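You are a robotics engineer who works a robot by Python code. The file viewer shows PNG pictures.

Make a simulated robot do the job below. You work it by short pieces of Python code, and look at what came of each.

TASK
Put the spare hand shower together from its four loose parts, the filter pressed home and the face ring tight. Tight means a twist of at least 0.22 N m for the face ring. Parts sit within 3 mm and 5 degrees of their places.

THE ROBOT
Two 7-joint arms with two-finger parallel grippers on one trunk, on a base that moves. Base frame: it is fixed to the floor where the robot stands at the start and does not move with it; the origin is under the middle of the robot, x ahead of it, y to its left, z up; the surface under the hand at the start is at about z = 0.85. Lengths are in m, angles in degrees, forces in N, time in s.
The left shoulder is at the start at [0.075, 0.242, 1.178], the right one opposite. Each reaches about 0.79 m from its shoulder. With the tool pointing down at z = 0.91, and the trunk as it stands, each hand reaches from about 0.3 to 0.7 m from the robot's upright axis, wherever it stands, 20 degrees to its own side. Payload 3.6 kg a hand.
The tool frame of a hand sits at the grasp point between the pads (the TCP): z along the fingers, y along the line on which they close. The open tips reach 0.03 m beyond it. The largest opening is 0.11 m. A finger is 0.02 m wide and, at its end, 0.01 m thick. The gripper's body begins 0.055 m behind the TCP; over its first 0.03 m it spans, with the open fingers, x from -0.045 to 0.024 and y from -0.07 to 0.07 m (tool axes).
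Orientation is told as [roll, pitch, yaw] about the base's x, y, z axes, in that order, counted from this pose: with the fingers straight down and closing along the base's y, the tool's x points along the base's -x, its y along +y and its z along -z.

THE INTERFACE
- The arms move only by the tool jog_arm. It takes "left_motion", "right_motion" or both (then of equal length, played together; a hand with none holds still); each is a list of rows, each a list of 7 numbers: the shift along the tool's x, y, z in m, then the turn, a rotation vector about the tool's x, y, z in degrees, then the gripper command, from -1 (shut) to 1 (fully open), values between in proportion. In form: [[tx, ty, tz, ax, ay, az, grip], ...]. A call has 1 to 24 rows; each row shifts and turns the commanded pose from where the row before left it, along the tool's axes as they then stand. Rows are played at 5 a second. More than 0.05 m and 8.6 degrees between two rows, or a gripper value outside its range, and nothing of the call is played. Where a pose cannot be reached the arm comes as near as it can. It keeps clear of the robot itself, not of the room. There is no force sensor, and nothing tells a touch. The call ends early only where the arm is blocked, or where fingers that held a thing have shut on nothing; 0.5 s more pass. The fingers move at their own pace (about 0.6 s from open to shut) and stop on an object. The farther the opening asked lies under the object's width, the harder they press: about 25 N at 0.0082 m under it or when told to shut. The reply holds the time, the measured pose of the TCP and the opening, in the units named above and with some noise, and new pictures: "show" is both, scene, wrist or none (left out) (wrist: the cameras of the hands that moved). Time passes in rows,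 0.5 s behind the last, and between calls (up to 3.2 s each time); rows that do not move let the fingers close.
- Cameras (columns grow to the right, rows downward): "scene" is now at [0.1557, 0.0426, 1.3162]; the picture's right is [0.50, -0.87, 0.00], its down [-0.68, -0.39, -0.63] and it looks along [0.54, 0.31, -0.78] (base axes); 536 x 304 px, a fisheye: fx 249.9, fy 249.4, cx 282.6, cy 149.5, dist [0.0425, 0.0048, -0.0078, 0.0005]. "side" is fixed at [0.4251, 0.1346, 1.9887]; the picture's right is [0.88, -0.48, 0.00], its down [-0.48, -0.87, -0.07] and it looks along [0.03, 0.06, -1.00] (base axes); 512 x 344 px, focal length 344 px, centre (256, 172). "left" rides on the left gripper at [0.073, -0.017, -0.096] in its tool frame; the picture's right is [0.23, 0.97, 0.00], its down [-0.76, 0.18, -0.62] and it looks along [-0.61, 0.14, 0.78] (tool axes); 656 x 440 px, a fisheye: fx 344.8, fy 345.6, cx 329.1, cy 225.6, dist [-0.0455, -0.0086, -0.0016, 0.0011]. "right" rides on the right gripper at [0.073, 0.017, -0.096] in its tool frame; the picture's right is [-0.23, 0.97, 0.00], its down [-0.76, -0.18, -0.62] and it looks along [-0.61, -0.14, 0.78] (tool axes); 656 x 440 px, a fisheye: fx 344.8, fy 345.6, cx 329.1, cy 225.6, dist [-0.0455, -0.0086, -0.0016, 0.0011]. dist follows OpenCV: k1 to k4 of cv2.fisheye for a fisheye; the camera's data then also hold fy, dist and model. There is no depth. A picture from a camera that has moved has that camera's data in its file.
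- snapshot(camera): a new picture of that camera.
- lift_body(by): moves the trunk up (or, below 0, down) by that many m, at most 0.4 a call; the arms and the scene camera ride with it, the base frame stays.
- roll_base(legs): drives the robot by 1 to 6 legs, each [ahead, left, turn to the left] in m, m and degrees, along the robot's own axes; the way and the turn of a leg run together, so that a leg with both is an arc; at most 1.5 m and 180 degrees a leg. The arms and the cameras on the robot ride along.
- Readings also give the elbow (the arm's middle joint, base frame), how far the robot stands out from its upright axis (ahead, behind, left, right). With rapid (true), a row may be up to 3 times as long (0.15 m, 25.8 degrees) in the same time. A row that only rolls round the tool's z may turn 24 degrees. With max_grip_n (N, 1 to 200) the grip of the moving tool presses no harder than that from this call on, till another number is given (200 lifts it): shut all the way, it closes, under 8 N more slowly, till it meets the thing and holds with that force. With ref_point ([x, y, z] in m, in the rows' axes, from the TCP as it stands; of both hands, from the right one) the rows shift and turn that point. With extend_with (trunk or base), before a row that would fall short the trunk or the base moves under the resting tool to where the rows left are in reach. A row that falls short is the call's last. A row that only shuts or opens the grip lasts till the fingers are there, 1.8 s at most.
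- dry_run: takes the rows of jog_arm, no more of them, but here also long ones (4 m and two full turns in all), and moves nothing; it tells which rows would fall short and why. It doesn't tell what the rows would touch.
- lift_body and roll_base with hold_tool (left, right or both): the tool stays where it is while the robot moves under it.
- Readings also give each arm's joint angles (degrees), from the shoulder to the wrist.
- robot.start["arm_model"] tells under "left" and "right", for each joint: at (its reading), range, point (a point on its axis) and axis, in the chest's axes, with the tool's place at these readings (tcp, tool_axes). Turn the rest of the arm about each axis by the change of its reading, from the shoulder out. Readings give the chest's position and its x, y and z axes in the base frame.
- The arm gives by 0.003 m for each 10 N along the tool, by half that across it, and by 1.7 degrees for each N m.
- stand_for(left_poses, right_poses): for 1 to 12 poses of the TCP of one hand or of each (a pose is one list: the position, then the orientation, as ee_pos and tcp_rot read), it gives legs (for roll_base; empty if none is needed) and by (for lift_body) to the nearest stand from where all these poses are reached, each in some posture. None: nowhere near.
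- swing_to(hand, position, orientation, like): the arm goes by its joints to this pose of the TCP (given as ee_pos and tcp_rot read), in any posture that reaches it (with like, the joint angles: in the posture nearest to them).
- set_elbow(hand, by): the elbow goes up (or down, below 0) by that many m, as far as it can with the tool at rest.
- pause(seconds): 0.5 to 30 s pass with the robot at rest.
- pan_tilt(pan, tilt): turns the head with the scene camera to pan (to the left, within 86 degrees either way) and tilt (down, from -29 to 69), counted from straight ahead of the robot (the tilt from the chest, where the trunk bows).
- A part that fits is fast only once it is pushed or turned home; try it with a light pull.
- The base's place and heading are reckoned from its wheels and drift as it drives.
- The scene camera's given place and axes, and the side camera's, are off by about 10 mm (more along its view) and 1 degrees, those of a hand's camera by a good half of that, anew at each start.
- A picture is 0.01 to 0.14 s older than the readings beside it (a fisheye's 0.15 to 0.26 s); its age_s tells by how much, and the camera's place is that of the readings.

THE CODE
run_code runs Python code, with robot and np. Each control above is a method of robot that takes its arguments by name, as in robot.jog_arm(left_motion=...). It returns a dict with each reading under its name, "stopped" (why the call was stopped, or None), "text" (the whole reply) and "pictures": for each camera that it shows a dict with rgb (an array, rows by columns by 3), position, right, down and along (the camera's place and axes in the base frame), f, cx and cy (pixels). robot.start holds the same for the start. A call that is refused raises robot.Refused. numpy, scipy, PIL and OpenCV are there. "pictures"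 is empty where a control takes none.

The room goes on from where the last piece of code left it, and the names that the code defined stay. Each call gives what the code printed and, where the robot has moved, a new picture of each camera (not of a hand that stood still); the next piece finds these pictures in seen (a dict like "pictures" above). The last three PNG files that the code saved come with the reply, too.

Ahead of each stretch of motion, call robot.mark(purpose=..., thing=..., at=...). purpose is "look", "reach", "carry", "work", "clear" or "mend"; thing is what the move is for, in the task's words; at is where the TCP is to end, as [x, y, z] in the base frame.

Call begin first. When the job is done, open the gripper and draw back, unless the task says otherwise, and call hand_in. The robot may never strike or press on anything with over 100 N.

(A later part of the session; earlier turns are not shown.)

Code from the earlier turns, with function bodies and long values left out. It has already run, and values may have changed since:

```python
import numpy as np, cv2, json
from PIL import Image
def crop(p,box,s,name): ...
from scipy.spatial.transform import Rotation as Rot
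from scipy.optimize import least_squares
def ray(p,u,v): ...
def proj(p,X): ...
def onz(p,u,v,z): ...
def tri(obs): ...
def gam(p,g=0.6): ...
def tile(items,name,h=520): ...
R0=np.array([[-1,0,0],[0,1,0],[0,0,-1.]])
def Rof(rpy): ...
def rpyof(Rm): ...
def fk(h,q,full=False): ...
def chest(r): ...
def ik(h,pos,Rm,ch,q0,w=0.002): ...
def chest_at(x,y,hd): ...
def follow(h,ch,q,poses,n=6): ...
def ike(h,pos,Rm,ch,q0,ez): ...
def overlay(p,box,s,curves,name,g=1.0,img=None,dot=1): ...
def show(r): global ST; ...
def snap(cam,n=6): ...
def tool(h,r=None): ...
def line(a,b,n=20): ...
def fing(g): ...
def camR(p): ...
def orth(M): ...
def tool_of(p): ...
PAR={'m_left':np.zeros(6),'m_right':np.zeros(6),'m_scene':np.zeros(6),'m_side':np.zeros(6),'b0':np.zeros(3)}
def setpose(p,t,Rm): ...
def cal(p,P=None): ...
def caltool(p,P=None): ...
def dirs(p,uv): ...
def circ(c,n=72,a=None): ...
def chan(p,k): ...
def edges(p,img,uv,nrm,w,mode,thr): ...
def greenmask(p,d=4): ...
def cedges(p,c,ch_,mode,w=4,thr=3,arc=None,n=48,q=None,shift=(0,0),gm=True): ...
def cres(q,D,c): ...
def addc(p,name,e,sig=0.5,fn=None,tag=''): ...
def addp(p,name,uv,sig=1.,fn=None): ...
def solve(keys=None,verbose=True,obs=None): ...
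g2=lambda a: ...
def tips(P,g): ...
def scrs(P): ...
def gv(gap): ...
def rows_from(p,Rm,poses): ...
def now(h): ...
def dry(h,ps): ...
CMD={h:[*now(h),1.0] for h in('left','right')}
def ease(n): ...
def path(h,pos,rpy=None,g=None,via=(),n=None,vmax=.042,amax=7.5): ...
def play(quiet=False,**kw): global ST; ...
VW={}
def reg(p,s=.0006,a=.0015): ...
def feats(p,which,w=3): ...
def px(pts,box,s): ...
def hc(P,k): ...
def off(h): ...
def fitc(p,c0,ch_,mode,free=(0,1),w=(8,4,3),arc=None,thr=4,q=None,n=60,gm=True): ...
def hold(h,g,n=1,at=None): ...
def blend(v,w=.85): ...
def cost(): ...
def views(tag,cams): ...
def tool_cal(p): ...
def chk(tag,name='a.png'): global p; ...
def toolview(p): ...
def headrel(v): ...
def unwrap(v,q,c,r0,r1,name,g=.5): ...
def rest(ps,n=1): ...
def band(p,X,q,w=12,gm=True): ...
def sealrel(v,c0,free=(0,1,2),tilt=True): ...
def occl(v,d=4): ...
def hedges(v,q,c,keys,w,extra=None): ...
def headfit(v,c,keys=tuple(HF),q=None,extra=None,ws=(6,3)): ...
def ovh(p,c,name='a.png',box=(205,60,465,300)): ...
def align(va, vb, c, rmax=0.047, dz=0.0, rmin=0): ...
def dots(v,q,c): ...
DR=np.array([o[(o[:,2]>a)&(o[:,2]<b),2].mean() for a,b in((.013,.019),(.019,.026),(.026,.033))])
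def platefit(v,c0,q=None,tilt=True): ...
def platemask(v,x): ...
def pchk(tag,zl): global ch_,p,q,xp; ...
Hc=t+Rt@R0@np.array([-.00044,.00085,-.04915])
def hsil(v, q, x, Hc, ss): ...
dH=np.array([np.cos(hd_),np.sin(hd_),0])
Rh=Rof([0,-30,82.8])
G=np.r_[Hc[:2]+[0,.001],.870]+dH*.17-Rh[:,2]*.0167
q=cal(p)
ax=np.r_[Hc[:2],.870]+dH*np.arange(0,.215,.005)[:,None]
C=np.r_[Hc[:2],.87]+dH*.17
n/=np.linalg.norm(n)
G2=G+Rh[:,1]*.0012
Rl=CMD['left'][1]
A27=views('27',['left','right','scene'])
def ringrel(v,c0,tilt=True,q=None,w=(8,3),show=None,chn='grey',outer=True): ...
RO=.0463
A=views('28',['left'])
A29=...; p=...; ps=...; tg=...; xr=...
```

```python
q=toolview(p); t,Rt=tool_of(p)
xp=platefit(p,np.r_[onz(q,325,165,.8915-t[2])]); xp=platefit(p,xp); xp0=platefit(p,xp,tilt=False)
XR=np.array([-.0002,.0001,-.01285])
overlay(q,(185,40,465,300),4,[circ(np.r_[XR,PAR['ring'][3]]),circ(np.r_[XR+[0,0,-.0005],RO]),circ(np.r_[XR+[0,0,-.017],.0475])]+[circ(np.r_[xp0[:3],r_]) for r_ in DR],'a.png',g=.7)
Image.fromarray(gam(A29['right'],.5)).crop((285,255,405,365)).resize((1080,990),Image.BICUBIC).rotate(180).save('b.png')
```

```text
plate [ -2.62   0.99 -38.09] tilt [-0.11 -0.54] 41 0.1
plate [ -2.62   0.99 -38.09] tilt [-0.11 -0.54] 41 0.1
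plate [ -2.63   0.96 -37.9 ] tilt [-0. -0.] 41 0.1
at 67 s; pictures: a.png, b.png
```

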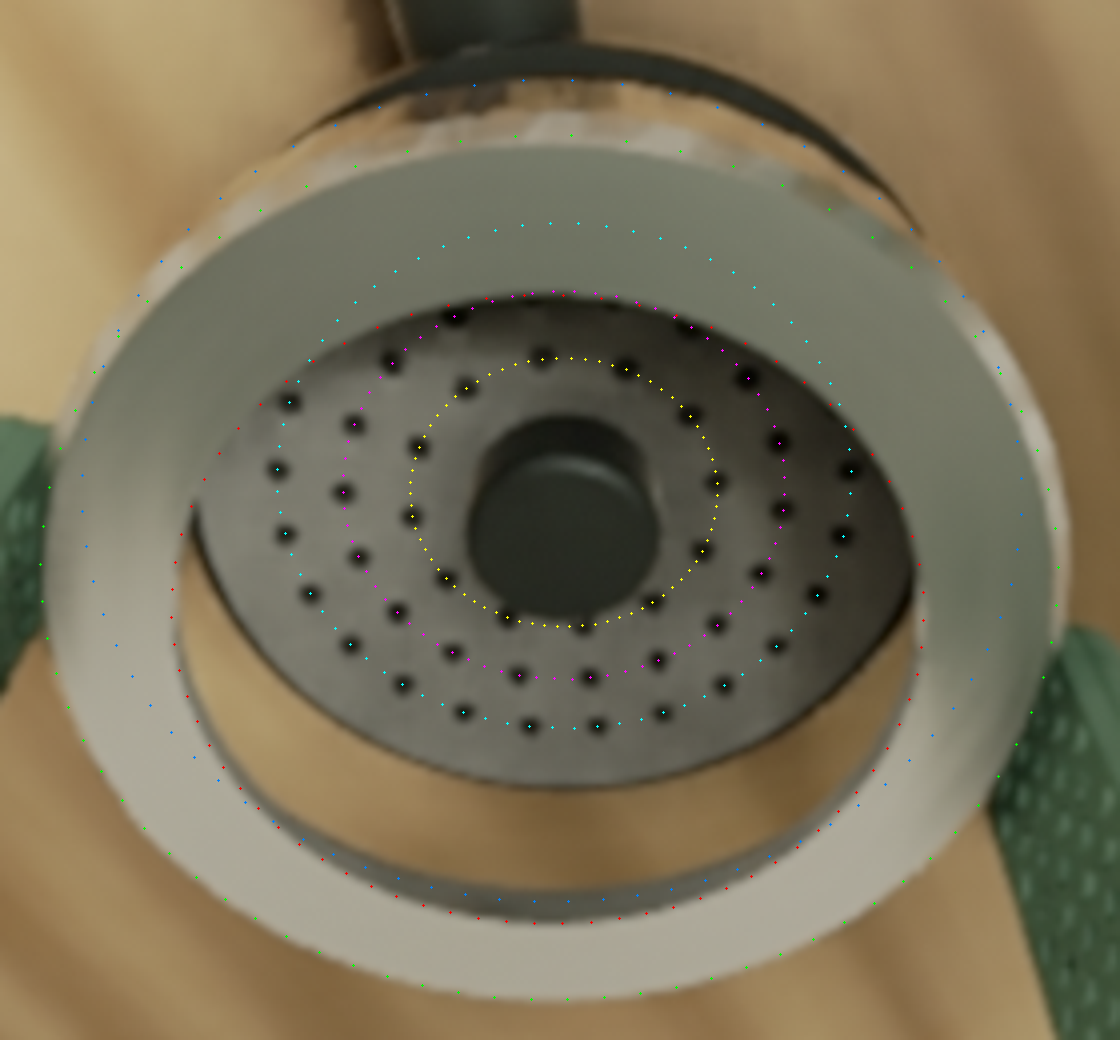

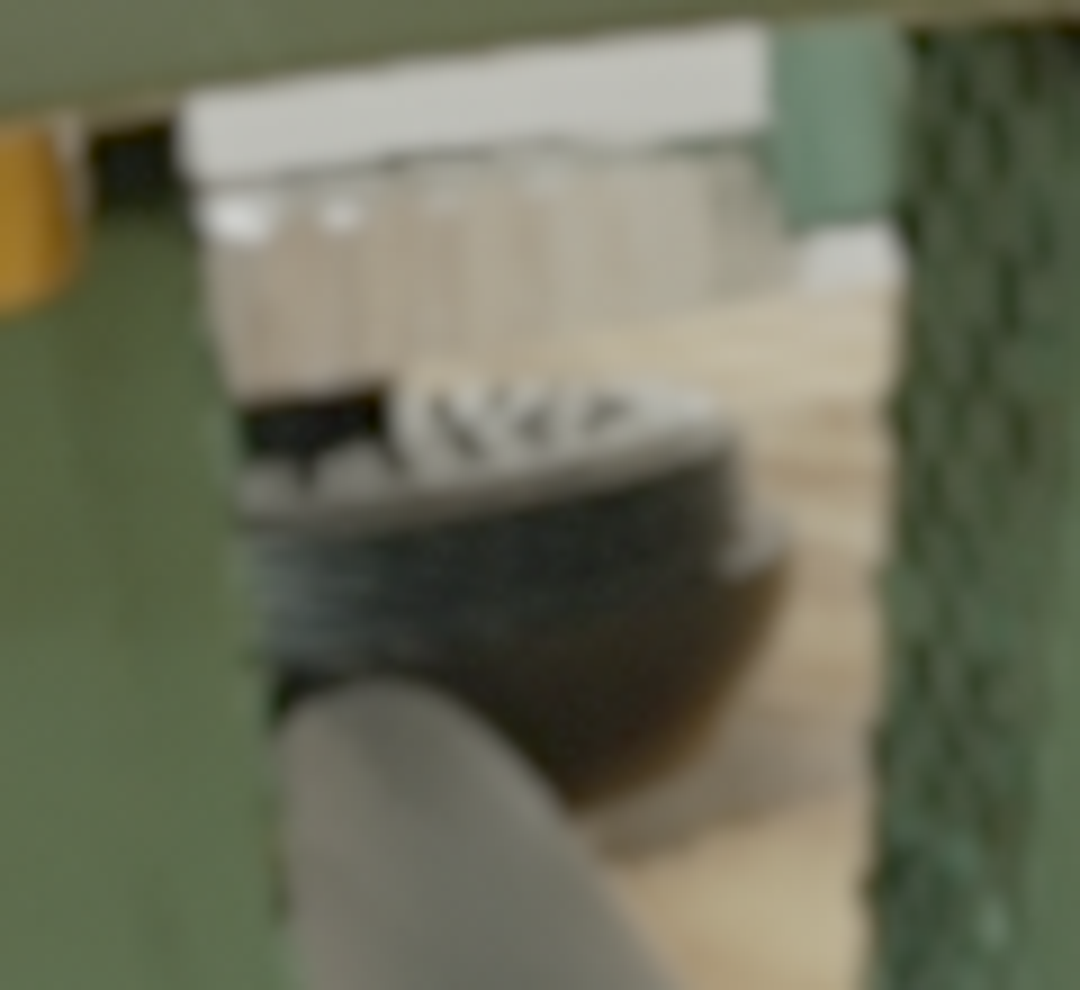

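```python
tg=CMD['left'][0]+Rl@R0@np.array([-.0022,.0007,-.0075])
play(left=rest(path('left',tg,None,None,n=3),2))
def rchk(tag,guess,pic=True):
    global p,q,xp,AA
    AA=views(tag,['left','right']); p=AA['left']; q=toolview(p); xp=platefit(p,guess); xp=platefit(p,xp)
    o=dots(p,q,xp); X=np.array([onz(q,u,v,xp[2])[:2]-xp[:2] for u,v,_ in o]); a=np.arctan2(X[:,1],X[:,0]); k=np.argmin(abs(o[:,2:3]-DR),1)
    print('dot phases',[round(np.degrees(np.angle(np.exp(1j*n*a[k==i]).mean()))/n,2) for i,n in enumerate((12,17,22))],[round(abs(np.exp(1j*n*a[k==i]).mean()),2) for i,n in enumerate((12,17,22))])
    c=fitc(p,np.r_[XR+[0,0,-.0005],RO],'grey','fall',free=(2,),arc=(-40,40),q=q,w=(5,3))
    if pic:
        a=overlay(q,(185,40,465,300),3,[circ(np.r_[XR,PAR['ring'][3]]),circ(np.r_[XR+[0,0,-.0005],RO])],None,g=.7)
        b=np.array(Image.fromarray(gam(AA['right'],.5)).crop((285,255,405,365)).resize((850,780),Image.BICUBIC).rotate(180))
        Image.fromarray(np.hstack([a,b])).save('a.png')
rchk('30',[-.0003,.0002,-.0305])
```

```text
left t 68.5 cmd [476.8 378.4 925.5] [ 0.  0. 60.] | at [478.  379.5 924.3] [ 0.15  0.15 59.95] | read [0.4781, 0.3797, 0.9259] [0.0, 0.1, 59.9] gap 0.0948 q [76.7, 28.0, -72.6, 100.3, 115.0, -123.7, 156.7]
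{"left joints allow a turn about the tool's z of": [350.0, -20.0]}
plate [ -1.1    0.93 -30.26] tilt [-0.02 -0.37] 46 0.09
plate [ -1.1    0.93 -30.26] tilt [-0.02 -0.38] 46 0.09
dot phases [np.float64(-9.81), np.float64(-0.12), np.float64(-2.34)] [np.float64(1.0), np.float64(0.16), np.float64(0.17)]
fit [ -0.2    0.1  -13.19  46.3 ] n 60 rms 0.14
at 69 s; pictures: scene, left, side, a.png
```

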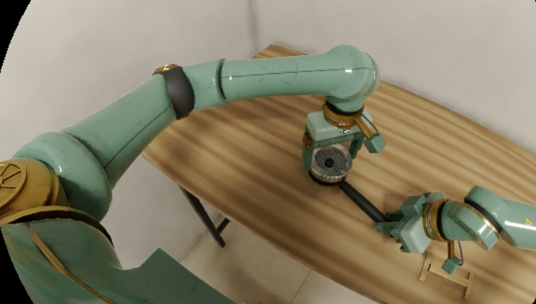

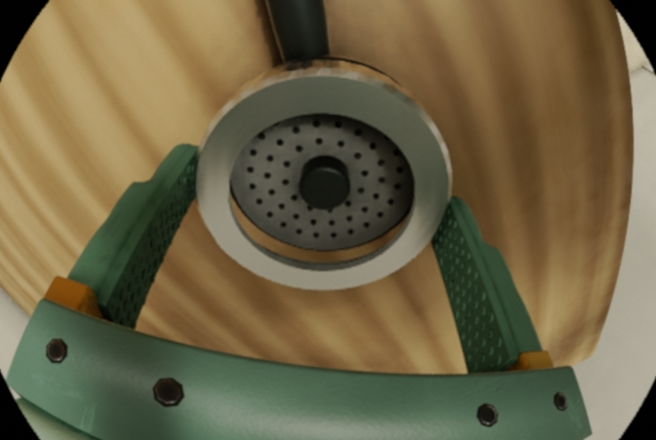

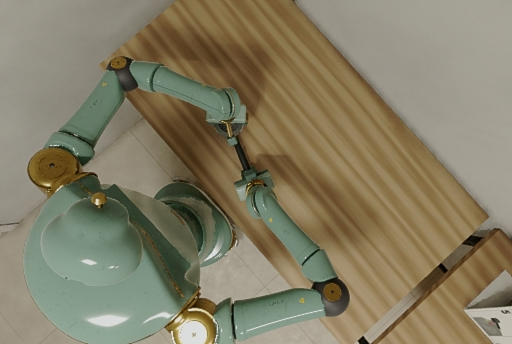

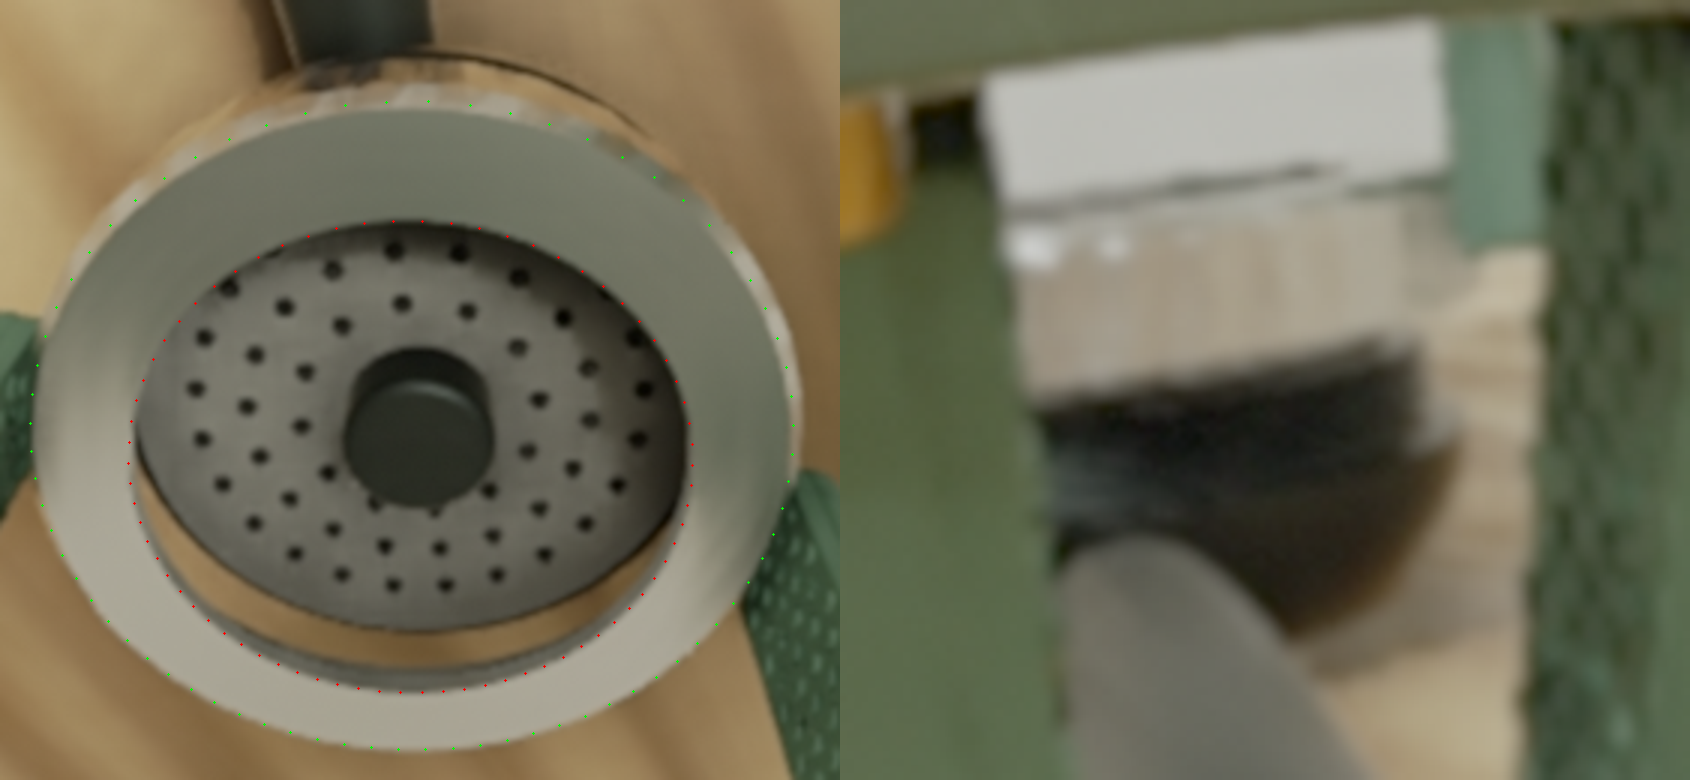

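```python
t1=CMD['left'][0]+Rl@R0@np.array([-.0008,.0007,0])
play(left=[(t1-[0,0,z],Rl,-1) for z in(.0003,.001,.002,.0035,.005,.0065,.0065)])
rchk('31',[-.0003,.0002,-.025])
```

```text
left t 70.2 cmd [475.8 378.1 919. ] [ 0.  0. 60.] | at [475.3 379.5 919.4] [ 0.2   0.06 59.97] | read [0.4759, 0.3792, 0.9183] [0.0, 0.1, 59.9] gap 0.0948 q [75.9, 28.2, -72.8, 100.6, 113.9, -123.1, 156.5]
{"left joints allow a turn about the tool's z of": [350.0, -20.0]}
plate [  0.37   0.23 -24.81] tilt [ 0.1  -0.31] 47 0.08
plate [  0.37   0.23 -24.81] tilt [ 0.1  -0.31] 47 0.08
dot phases [np.float64(-9.91), np.float64(-3.03), np.float64(-2.37)] [np.float64(1.0), np.float64(0.01), np.float64(0.24)]
fit [ -0.2    0.1  -13.19  46.3 ] n 60 rms 0.13
at 70 s; pictures: scene, left, side, a.png
```

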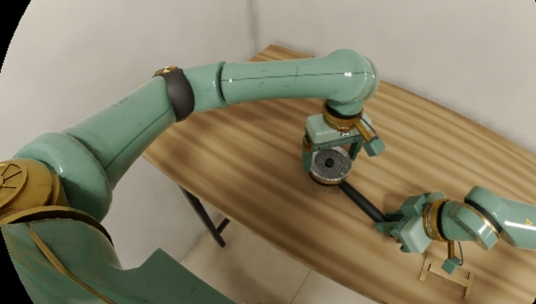

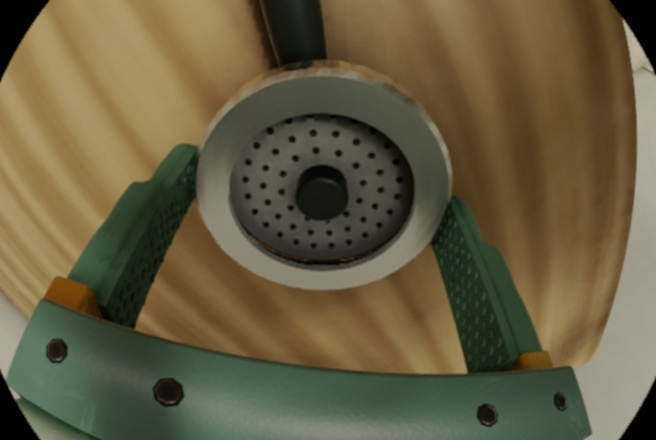

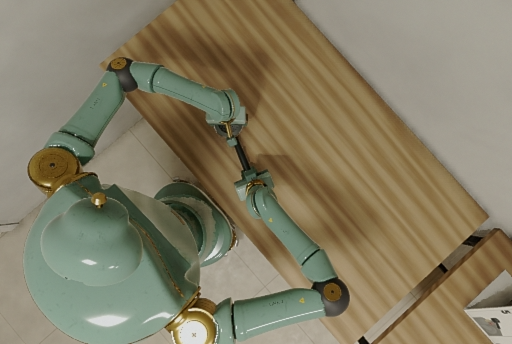

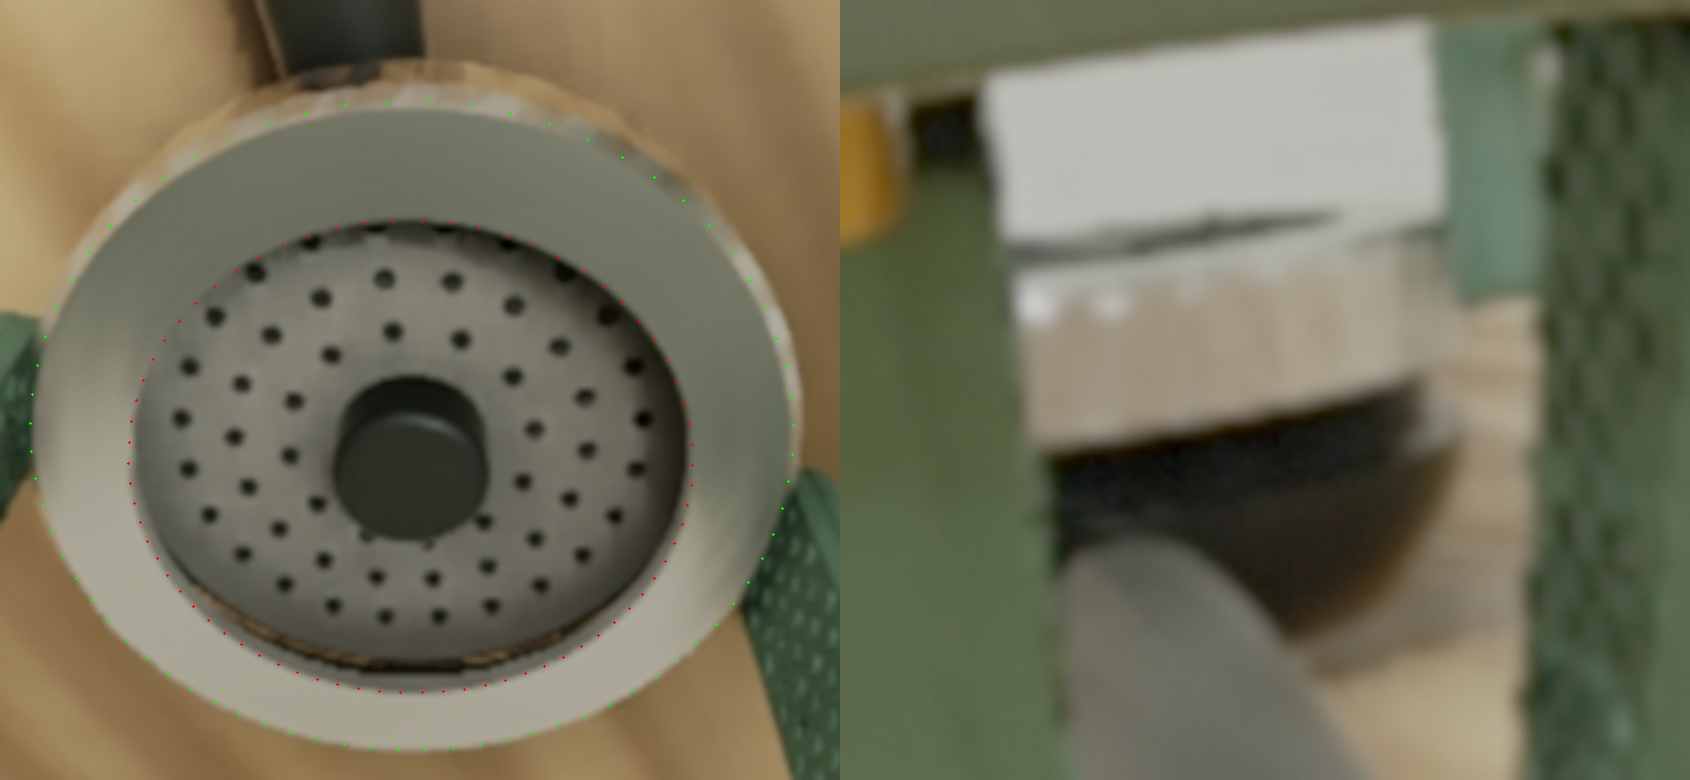

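```python
t1=CMD['left'][0]+Rl@R0@np.array([.0003,.0001,0])
play(left=[(t1-[0,0,z],Rl,-1) for z in(.001,.002,.003,.003)])
rchk('32',[0,.0002,-.023])
```

```text
left t 71.1 cmd [475.9 378.4 916. ] [ 0.  0. 60.] | at [476.5 380.9 916.7] [ 0.15 -0.01 59.9 ] | read [0.4762, 0.3794, 0.9155] [0.0, 0.1, 59.9] gap 0.0948 q [75.5, 28.1, -72.7, 100.2, 113.3, -122.8, 155.8]
{"left joints allow a turn about the tool's z of": [340.0, -20.0]}
plate [ -0.46  -0.25 -21.52] tilt [ 0.04 -0.45] 47 0.07
plate [ -0.46  -0.25 -21.52] tilt [ 0.04 -0.45] 47 0.07
dot phases [np.float64(-9.94), np.float64(8.13), np.float64(-1.28)] [np.float64(1.0), np.float64(0.01), np.float64(0.24)]
fit [ -0.2    0.1  -13.17  46.3 ] n 60 rms 0.12
at 71 s; pictures: scene, left, side, a.png
```

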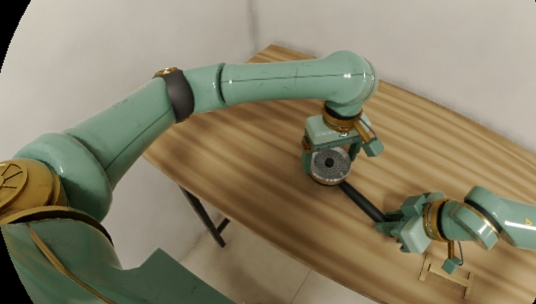

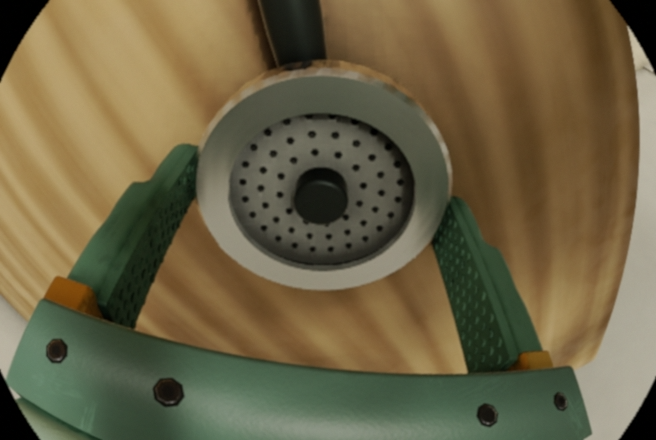

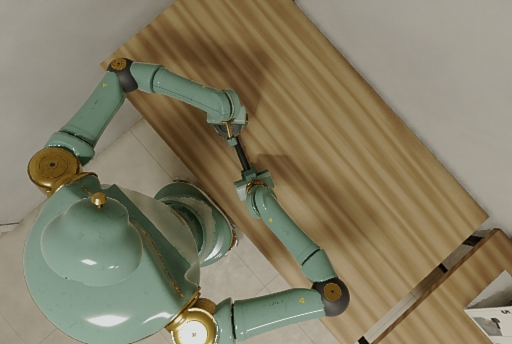

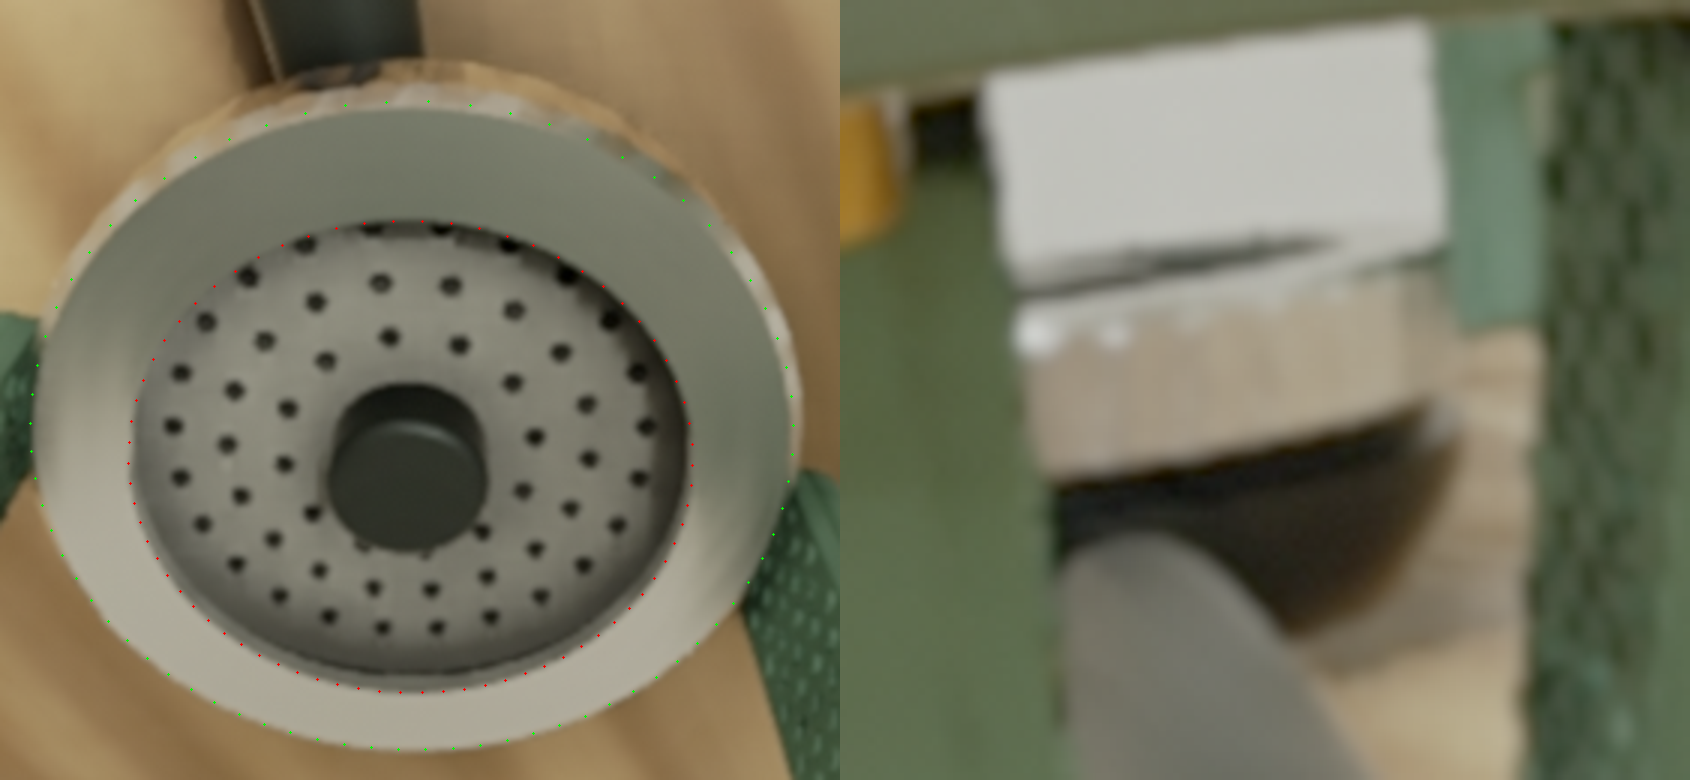

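```python
t1=CMD['left'][0]+Rl@R0@np.array([-.0001,-.0002,0])
play(left=[(t1-[0,0,z],Rl,-1) for z in(.0012,.0024,.0035,.0035)])
rchk('33',[0,0,-.0195])
```

```text
left t 72.2 cmd [476.  378.2 912.5] [ 0.  0. 60.] | at [477.1 379.7 914.7] [ 0.13  0.15 59.98] | read [0.4781, 0.3776, 0.9146] [0.1, 0.1, 60.0] gap 0.0948 q [75.4, 28.0, -72.7, 99.9, 113.1, -122.7, 155.7]
{"left joints allow a turn about the tool's z of": [340.0, -20.0]}
plate [ -0.53  -0.26 -21.3 ] tilt [-0.02 -0.31] 47 0.08
plate [ -0.53  -0.26 -21.3 ] tilt [-0.02 -0.31] 47 0.08
dot phases [np.float64(-10.06), np.float64(4.91), np.float64(-1.31)] [np.float64(1.0), np.float64(0.0), np.float64(0.24)]
fit [ -0.2    0.1  -13.13  46.3 ] n 60 rms 0.11
at 72 s; pictures: scene, side, a.png
```

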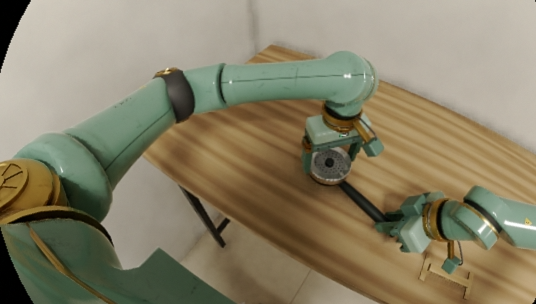

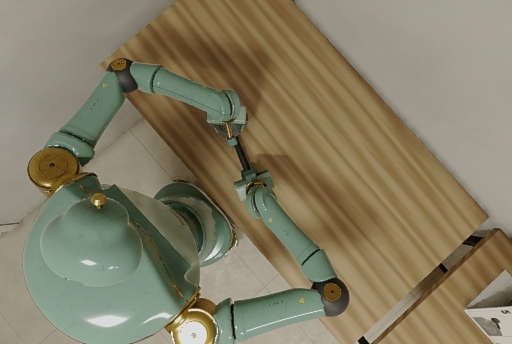

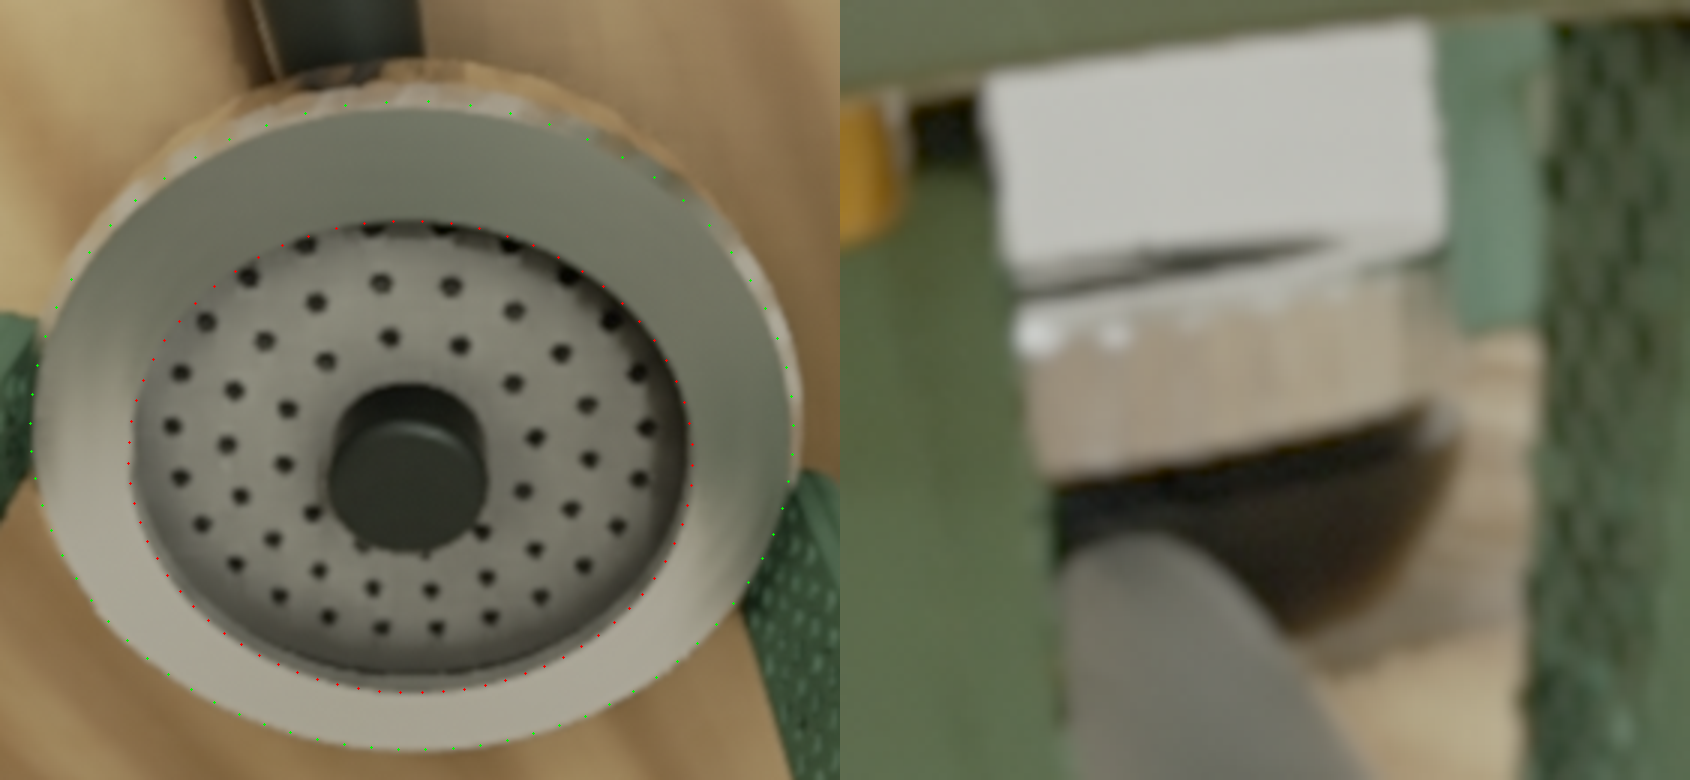

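```python
YAW=60.
def turn(steps,dz=0,g=-1,**kw):
    global YAW
    pos=CMD['left'][0]+[0,0,dz]; ps=[]
    for a in steps: YAW-=a; ps.append((pos,Rof([0,0,YAW]),g))
    return play(left=ps,**kw)
_rf=rows_from
def rows_from(p,Rm,poses): return [[round(v,7)+0. for v in r] for r in _rf(p,Rm,poses)]
robot.mark(purpose='work',thing='face ring',at=[.476,.378,.911])
r=turn([8,16,20,20,20,20,16,0],dz=.0005)
print(r['right_ee_pos'],r['right_tcp_rot'])
rchk('34',[0,0,-.0205])
```

```text
left t 74.1 cmd [476.  378.2 913. ] [  0.   0. -60.] | at [476.5 377.  913.9] [ -0.01   0.08 -60.06] | read [0.477, 0.3787, 0.9127] [0.0, -0.1, -60.0] gap 0.0947 q [64.5, 23.5, -58.4, 100.0, 114.6, -140.4, 42.8]
{"left joints allow a turn about the tool's z of": [220.0, -140.0]}
[0.4528, 0.2019, 0.8845] [0.0, -29.8, 82.7]
plate [ -0.76   0.27 -19.55] tilt [-0.1   0.05] 49 0.12
plate [ -0.76   0.27 -19.55] tilt [-0.1   0.05] 49 0.12
dot phases [np.float64(-13.23), np.float64(-3.8), np.float64(-6.95)] [np.float64(0.99), np.float64(0.03), np.float64(0.01)]
fit [ -0.2    0.1  -12.37  46.3 ] n 60 rms 0.27
at 74 s; pictures: scene, left, side, a.png
```

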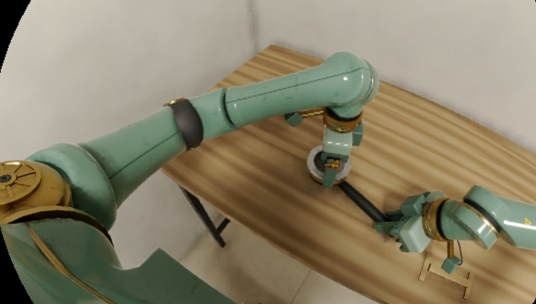

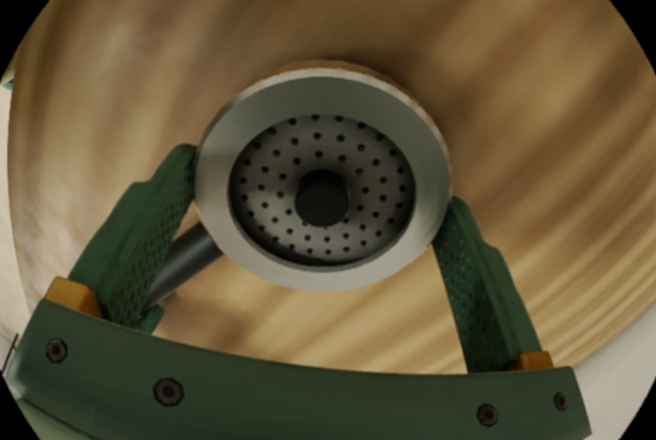

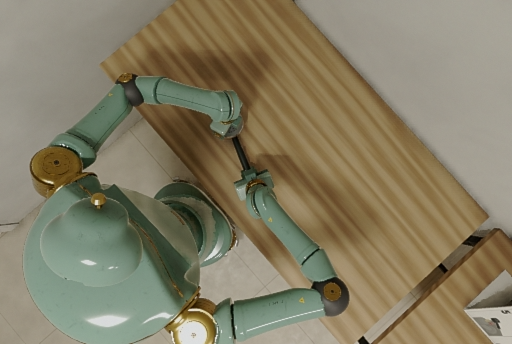

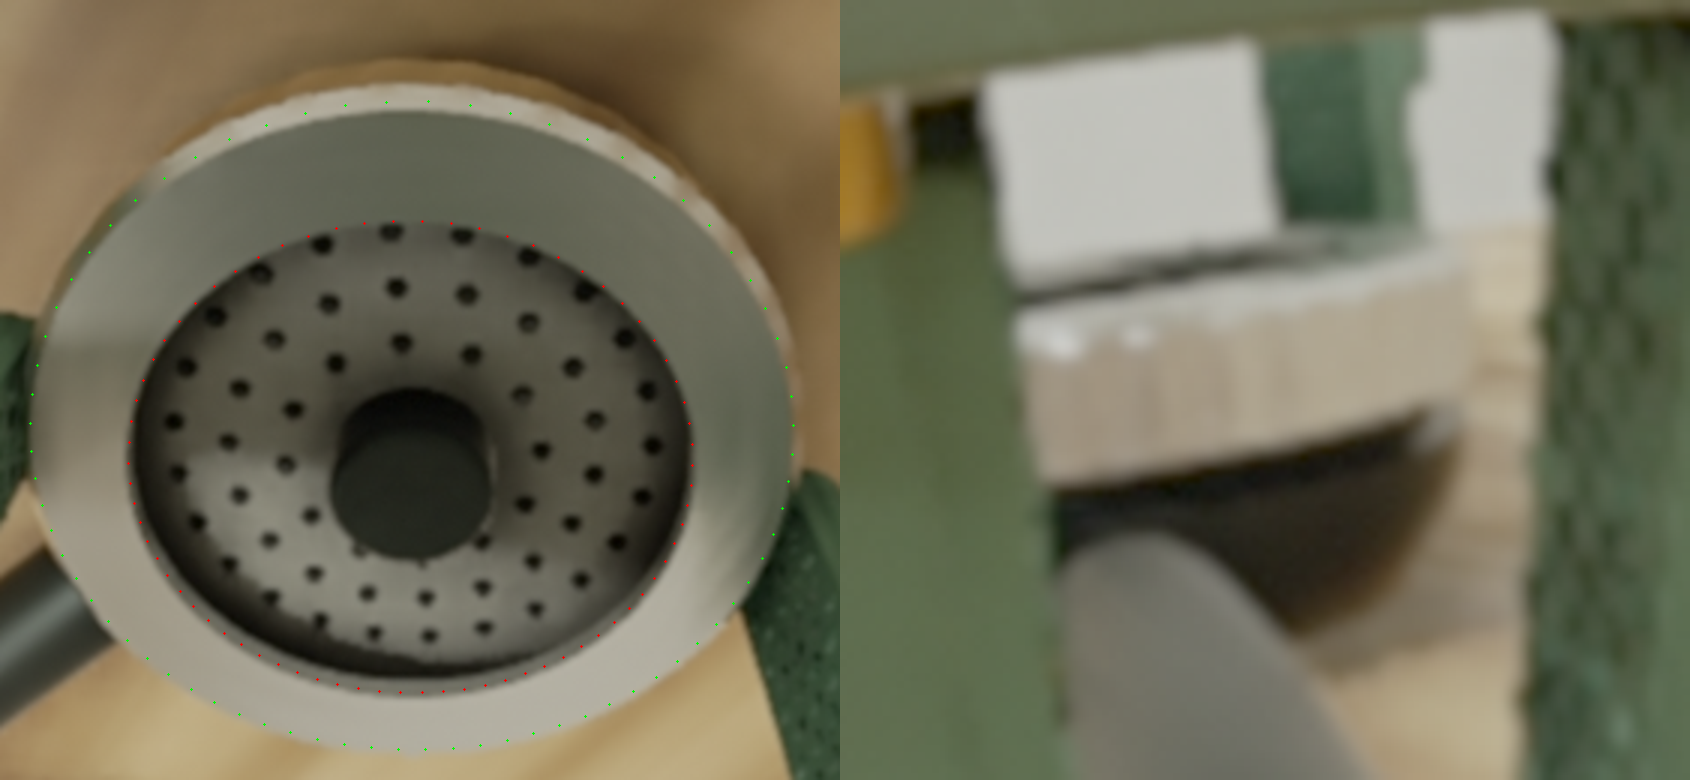

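```python
r=turn([8,18,22,22,22,22,22,22,22,14,6,0],dz=-.0013)
print(r['right_ee_pos'],r['right_tcp_rot'])
rchk('35',[0,0,-.018])
```

```text
left t 76.6 cmd [476.  378.2 911.7] [  0.   0. 100.] | at [476.1 378.1 911.8] [-0.29 -0.11 99.62] | read [0.476, 0.3791, 0.9119] [-0.2, 0.0, 99.6] gap 0.0946 q [61.3, 21.9, -54.5, 100.3, 115.2, -145.9, -155.3]
{"left joints allow a turn about the tool's z of": [20.0, -350.0]}
[0.4527, 0.2013, 0.8845] [-0.1, -29.8, 82.7]
plate [ -0.57  -0.35 -17.82] tilt [ 0.28 -0.08] 50 0.09
plate [ -0.57  -0.35 -17.82] tilt [ 0.28 -0.08] 50 0.09
dot phases [np.float64(6.15), np.float64(6.81), np.float64(1.81)] [np.float64(1.0), np.float64(0.01), np.float64(0.12)]
fit [ -0.2   0.1 -11.4  46.3] n 60 rms 0.13
at 77 s; pictures: scene, left, side, a.png
```

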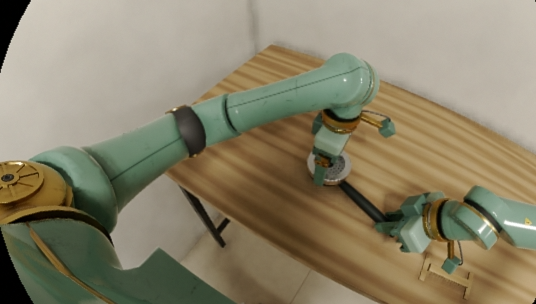

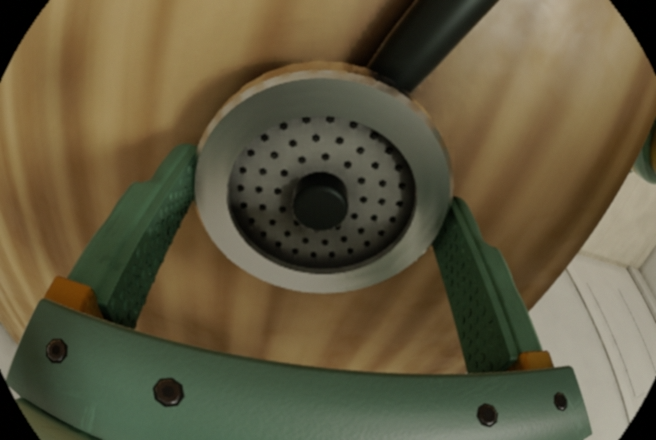

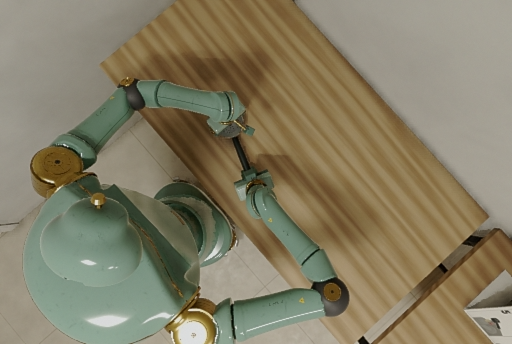

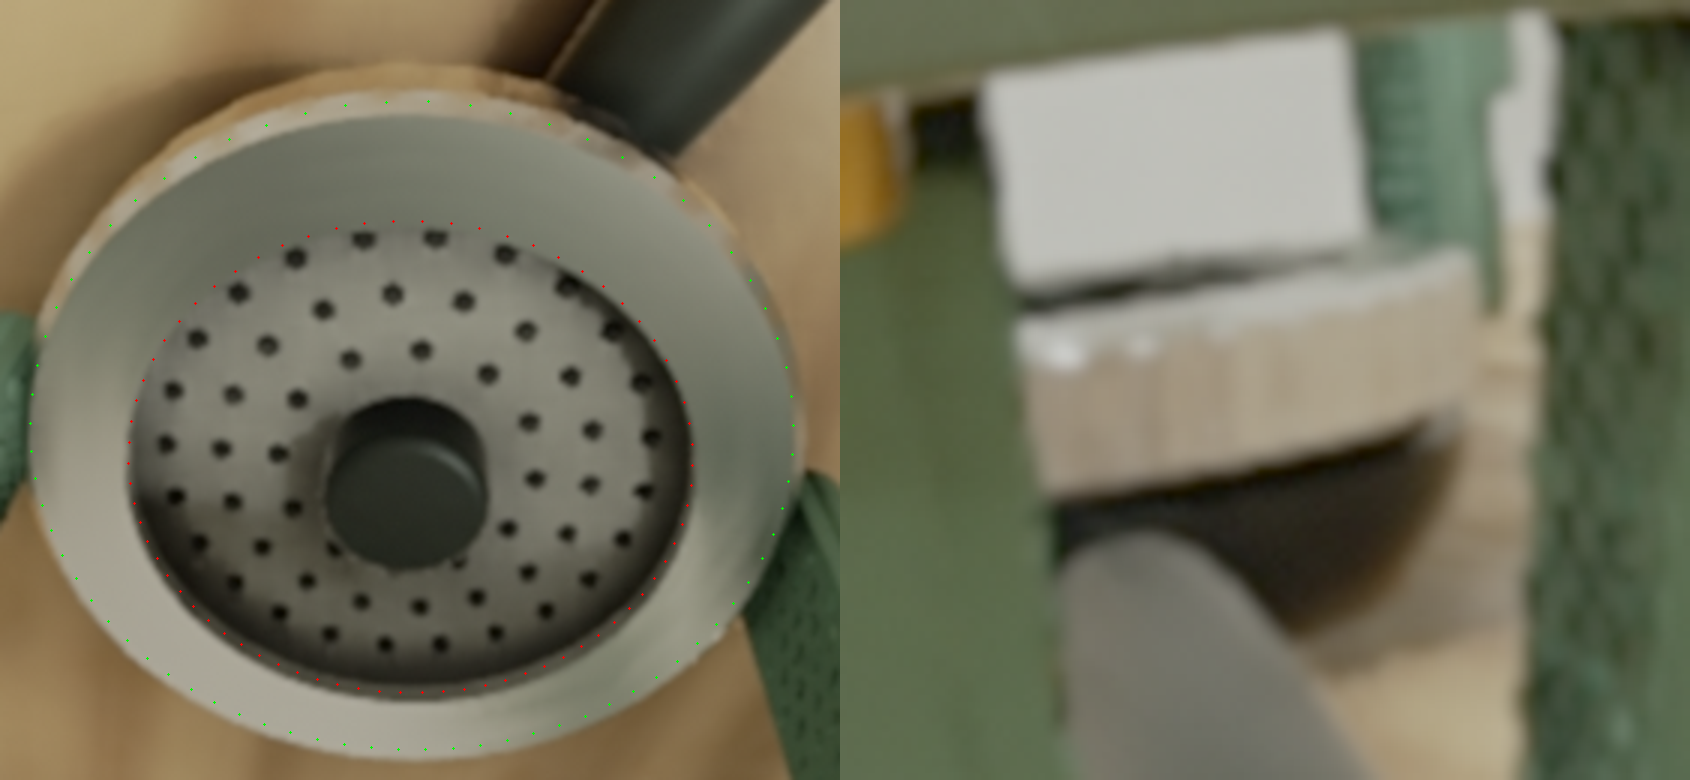

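```python
def ringedge(v):
    g=v['f64'].mean(2); e=edges(v,g,np.c_[np.arange(335,368,2.),np.interp(np.arange(335,368,2.),[330,372],[305,294])],np.tile([0,1.],(17,1)),8,'rise',3)
    return e[:,1].mean(),len(e)
print([(k,np.round(ringedge(VW[k+'right']),2)) for k in('31','32','33','34','35')])
robot.mark(purpose='work',thing='face ring',at=[.476,.378,.914])
pos=CMD['left'][0]; ps=[(pos,CMD['left'][1],1.)]; pos=pos+[0,0,.0021]
for a in [8,18]+[23]*12+[14,6]: YAW+=a; ps.append((pos,Rof([0,0,YAW]),1.))
ps=rest(ps); print(YAW,len(ps))
r=play(left=ps)
rchk('36',[0,0,-.020]); print(ringedge(AA['right']))
```

```text
[('31', array([305.43,  17.  ])), ('32', array([301.24,  17.  ])), ('33', array([301.23,  17.  ])), ('34', array([300.32,  17.  ])), ('35', array([298.77,  17.  ]))]
62.0 18
left t 80.6 cmd [476.  378.2 913.8] [ 0.  0. 62.] | at [477.2 378.3 913.9] [-0.18 -0.07 62.36] | read [0.4755, 0.3798, 0.9137] [-0.2, 0.0, 62.3] gap 0.1098 q [95.2, 29.6, -98.4, 100.6, 113.9, -96.3, 149.1]
{"left joints allow a turn about the tool's z of": [350.0, -50.0]}
plate [ -0.34   1.47 -18.97] tilt [-0.09 -0.21] 48 0.11
plate [ -0.34   1.47 -18.97] tilt [-0.09 -0.21] 48 0.11
dot phases [np.float64(-10.26), np.float64(1.12), np.float64(-2.01)] [np.float64(1.0), np.float64(0.0), np.float64(0.21)]
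fit [ -0.2    0.1  -12.27  46.3 ] n 60 rms 1.01
(np.float64(298.80939879625305), 17)
at 81 s; pictures: scene, left, side, a.png
```

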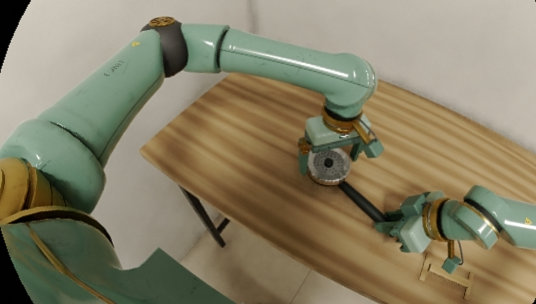

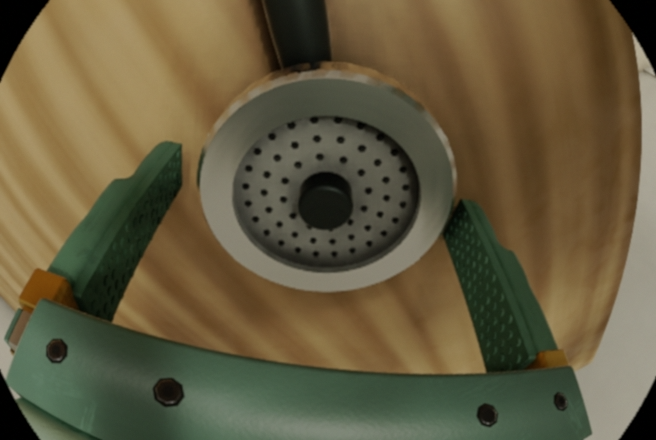

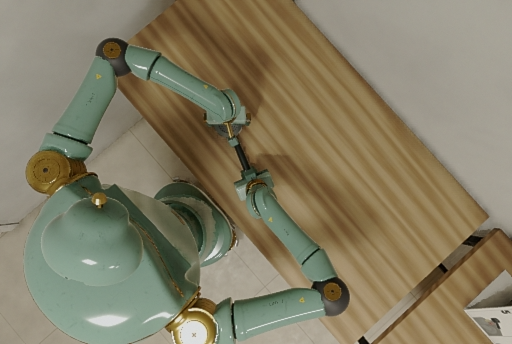

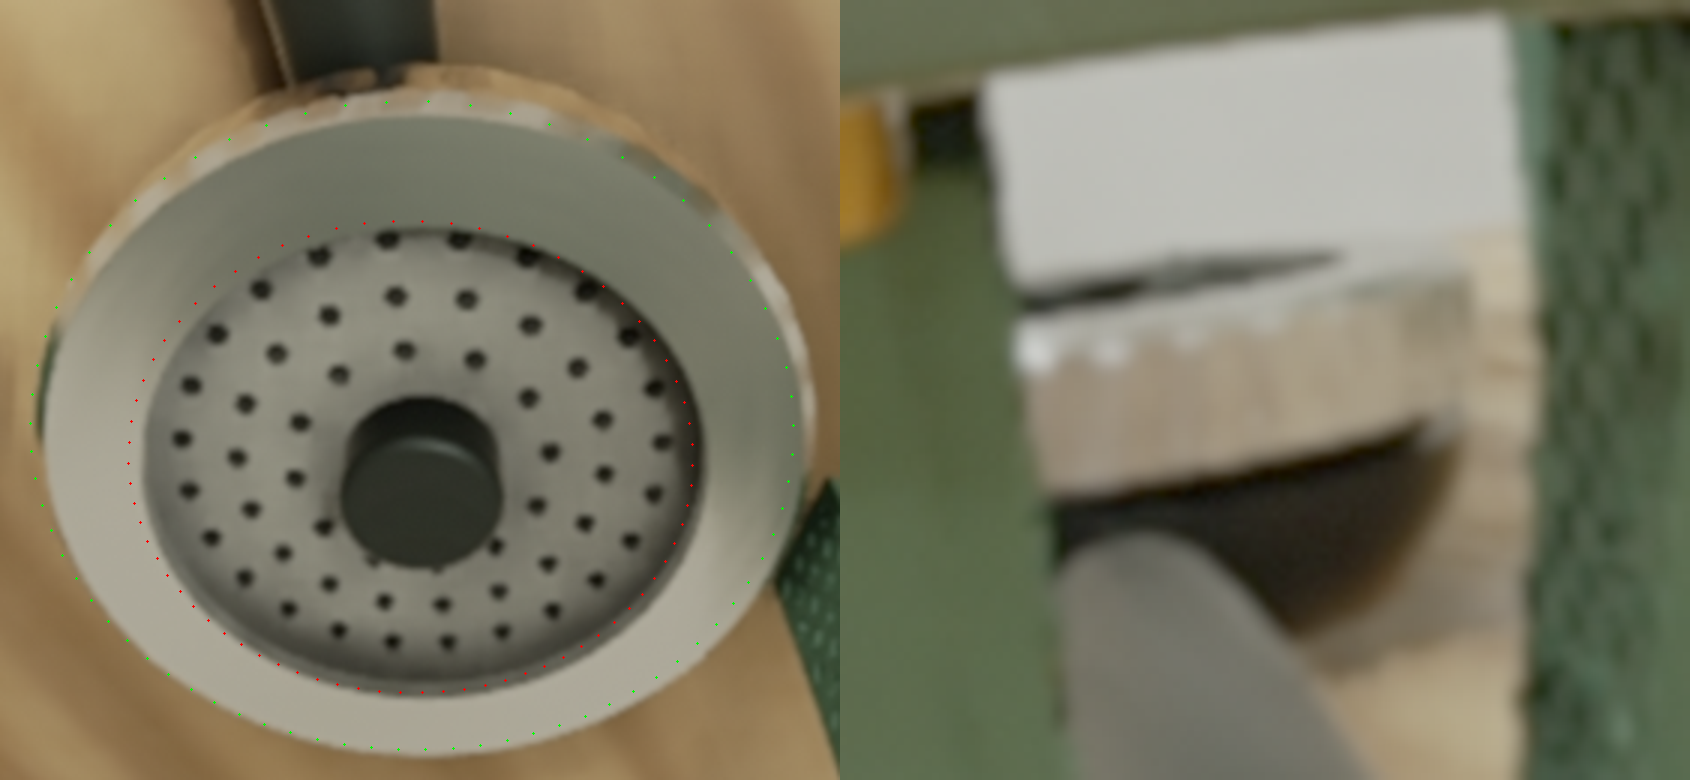

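```python
Rl=CMD['left'][1]; pos=CMD['left'][0]+Rl@R0@np.array([0,.0011,.0003])
play(left=[(pos,Rl,1.),(pos,Rl,-1)])
r=turn([8,18]+[22]*12+[16,10,4,0],dz=-.0015)
print(r['right_ee_pos'],r['right_tcp_rot'])
rchk('37',[0,0,-.018]); print(ringedge(AA['right']))
```

```text
left t 82.3 cmd [475.  378.7 914.1] [ 0.  0. 62.] | at [474.5 381.2 913.5] [-0.21  0.02 62.26] | read [0.4744, 0.3796, 0.9138] [-0.2, 0.0, 62.2] gap 0.0951 q [95.3, 29.8, -98.5, 100.8, 114.1, -96.4, 149.1]
{"left joints allow a turn about the tool's z of": [350.0, -50.0]}
left t 86.1 cmd [475.  378.7 912.6] [  0.   0. 102.] | at [475.5 380.2 911.9] [  0.09   0.04 102.09] | read [0.4758, 0.3789, 0.9118] [0.1, 0.0, 102.0] gap 0.0948 q [62.1, 22.3, -55.2, 100.2, 115.7, -145.2, -153.0]
{"left joints allow a turn about the tool's z of": [30.0, -360.0]}
[0.4531, 0.2013, 0.8843] [0.1, -30.0, 82.8]
plate [  0.26  -0.3  -18.28] tilt [-0.05 -0.59] 50 0.11
plate [  0.26  -0.3  -18.28] tilt [-0.05 -0.59] 50 0.11
dot phases [np.float64(6.78), np.float64(9.25), np.float64(2.06)] [np.float64(1.0), np.float64(0.01), np.float64(0.14)]
fit [ -0.2   0.1 -12.8  46.3] n 60 rms 0.19
(np.float64(296.3941783184553), 17)
at 86 s; pictures: scene, left, side, a.png
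```

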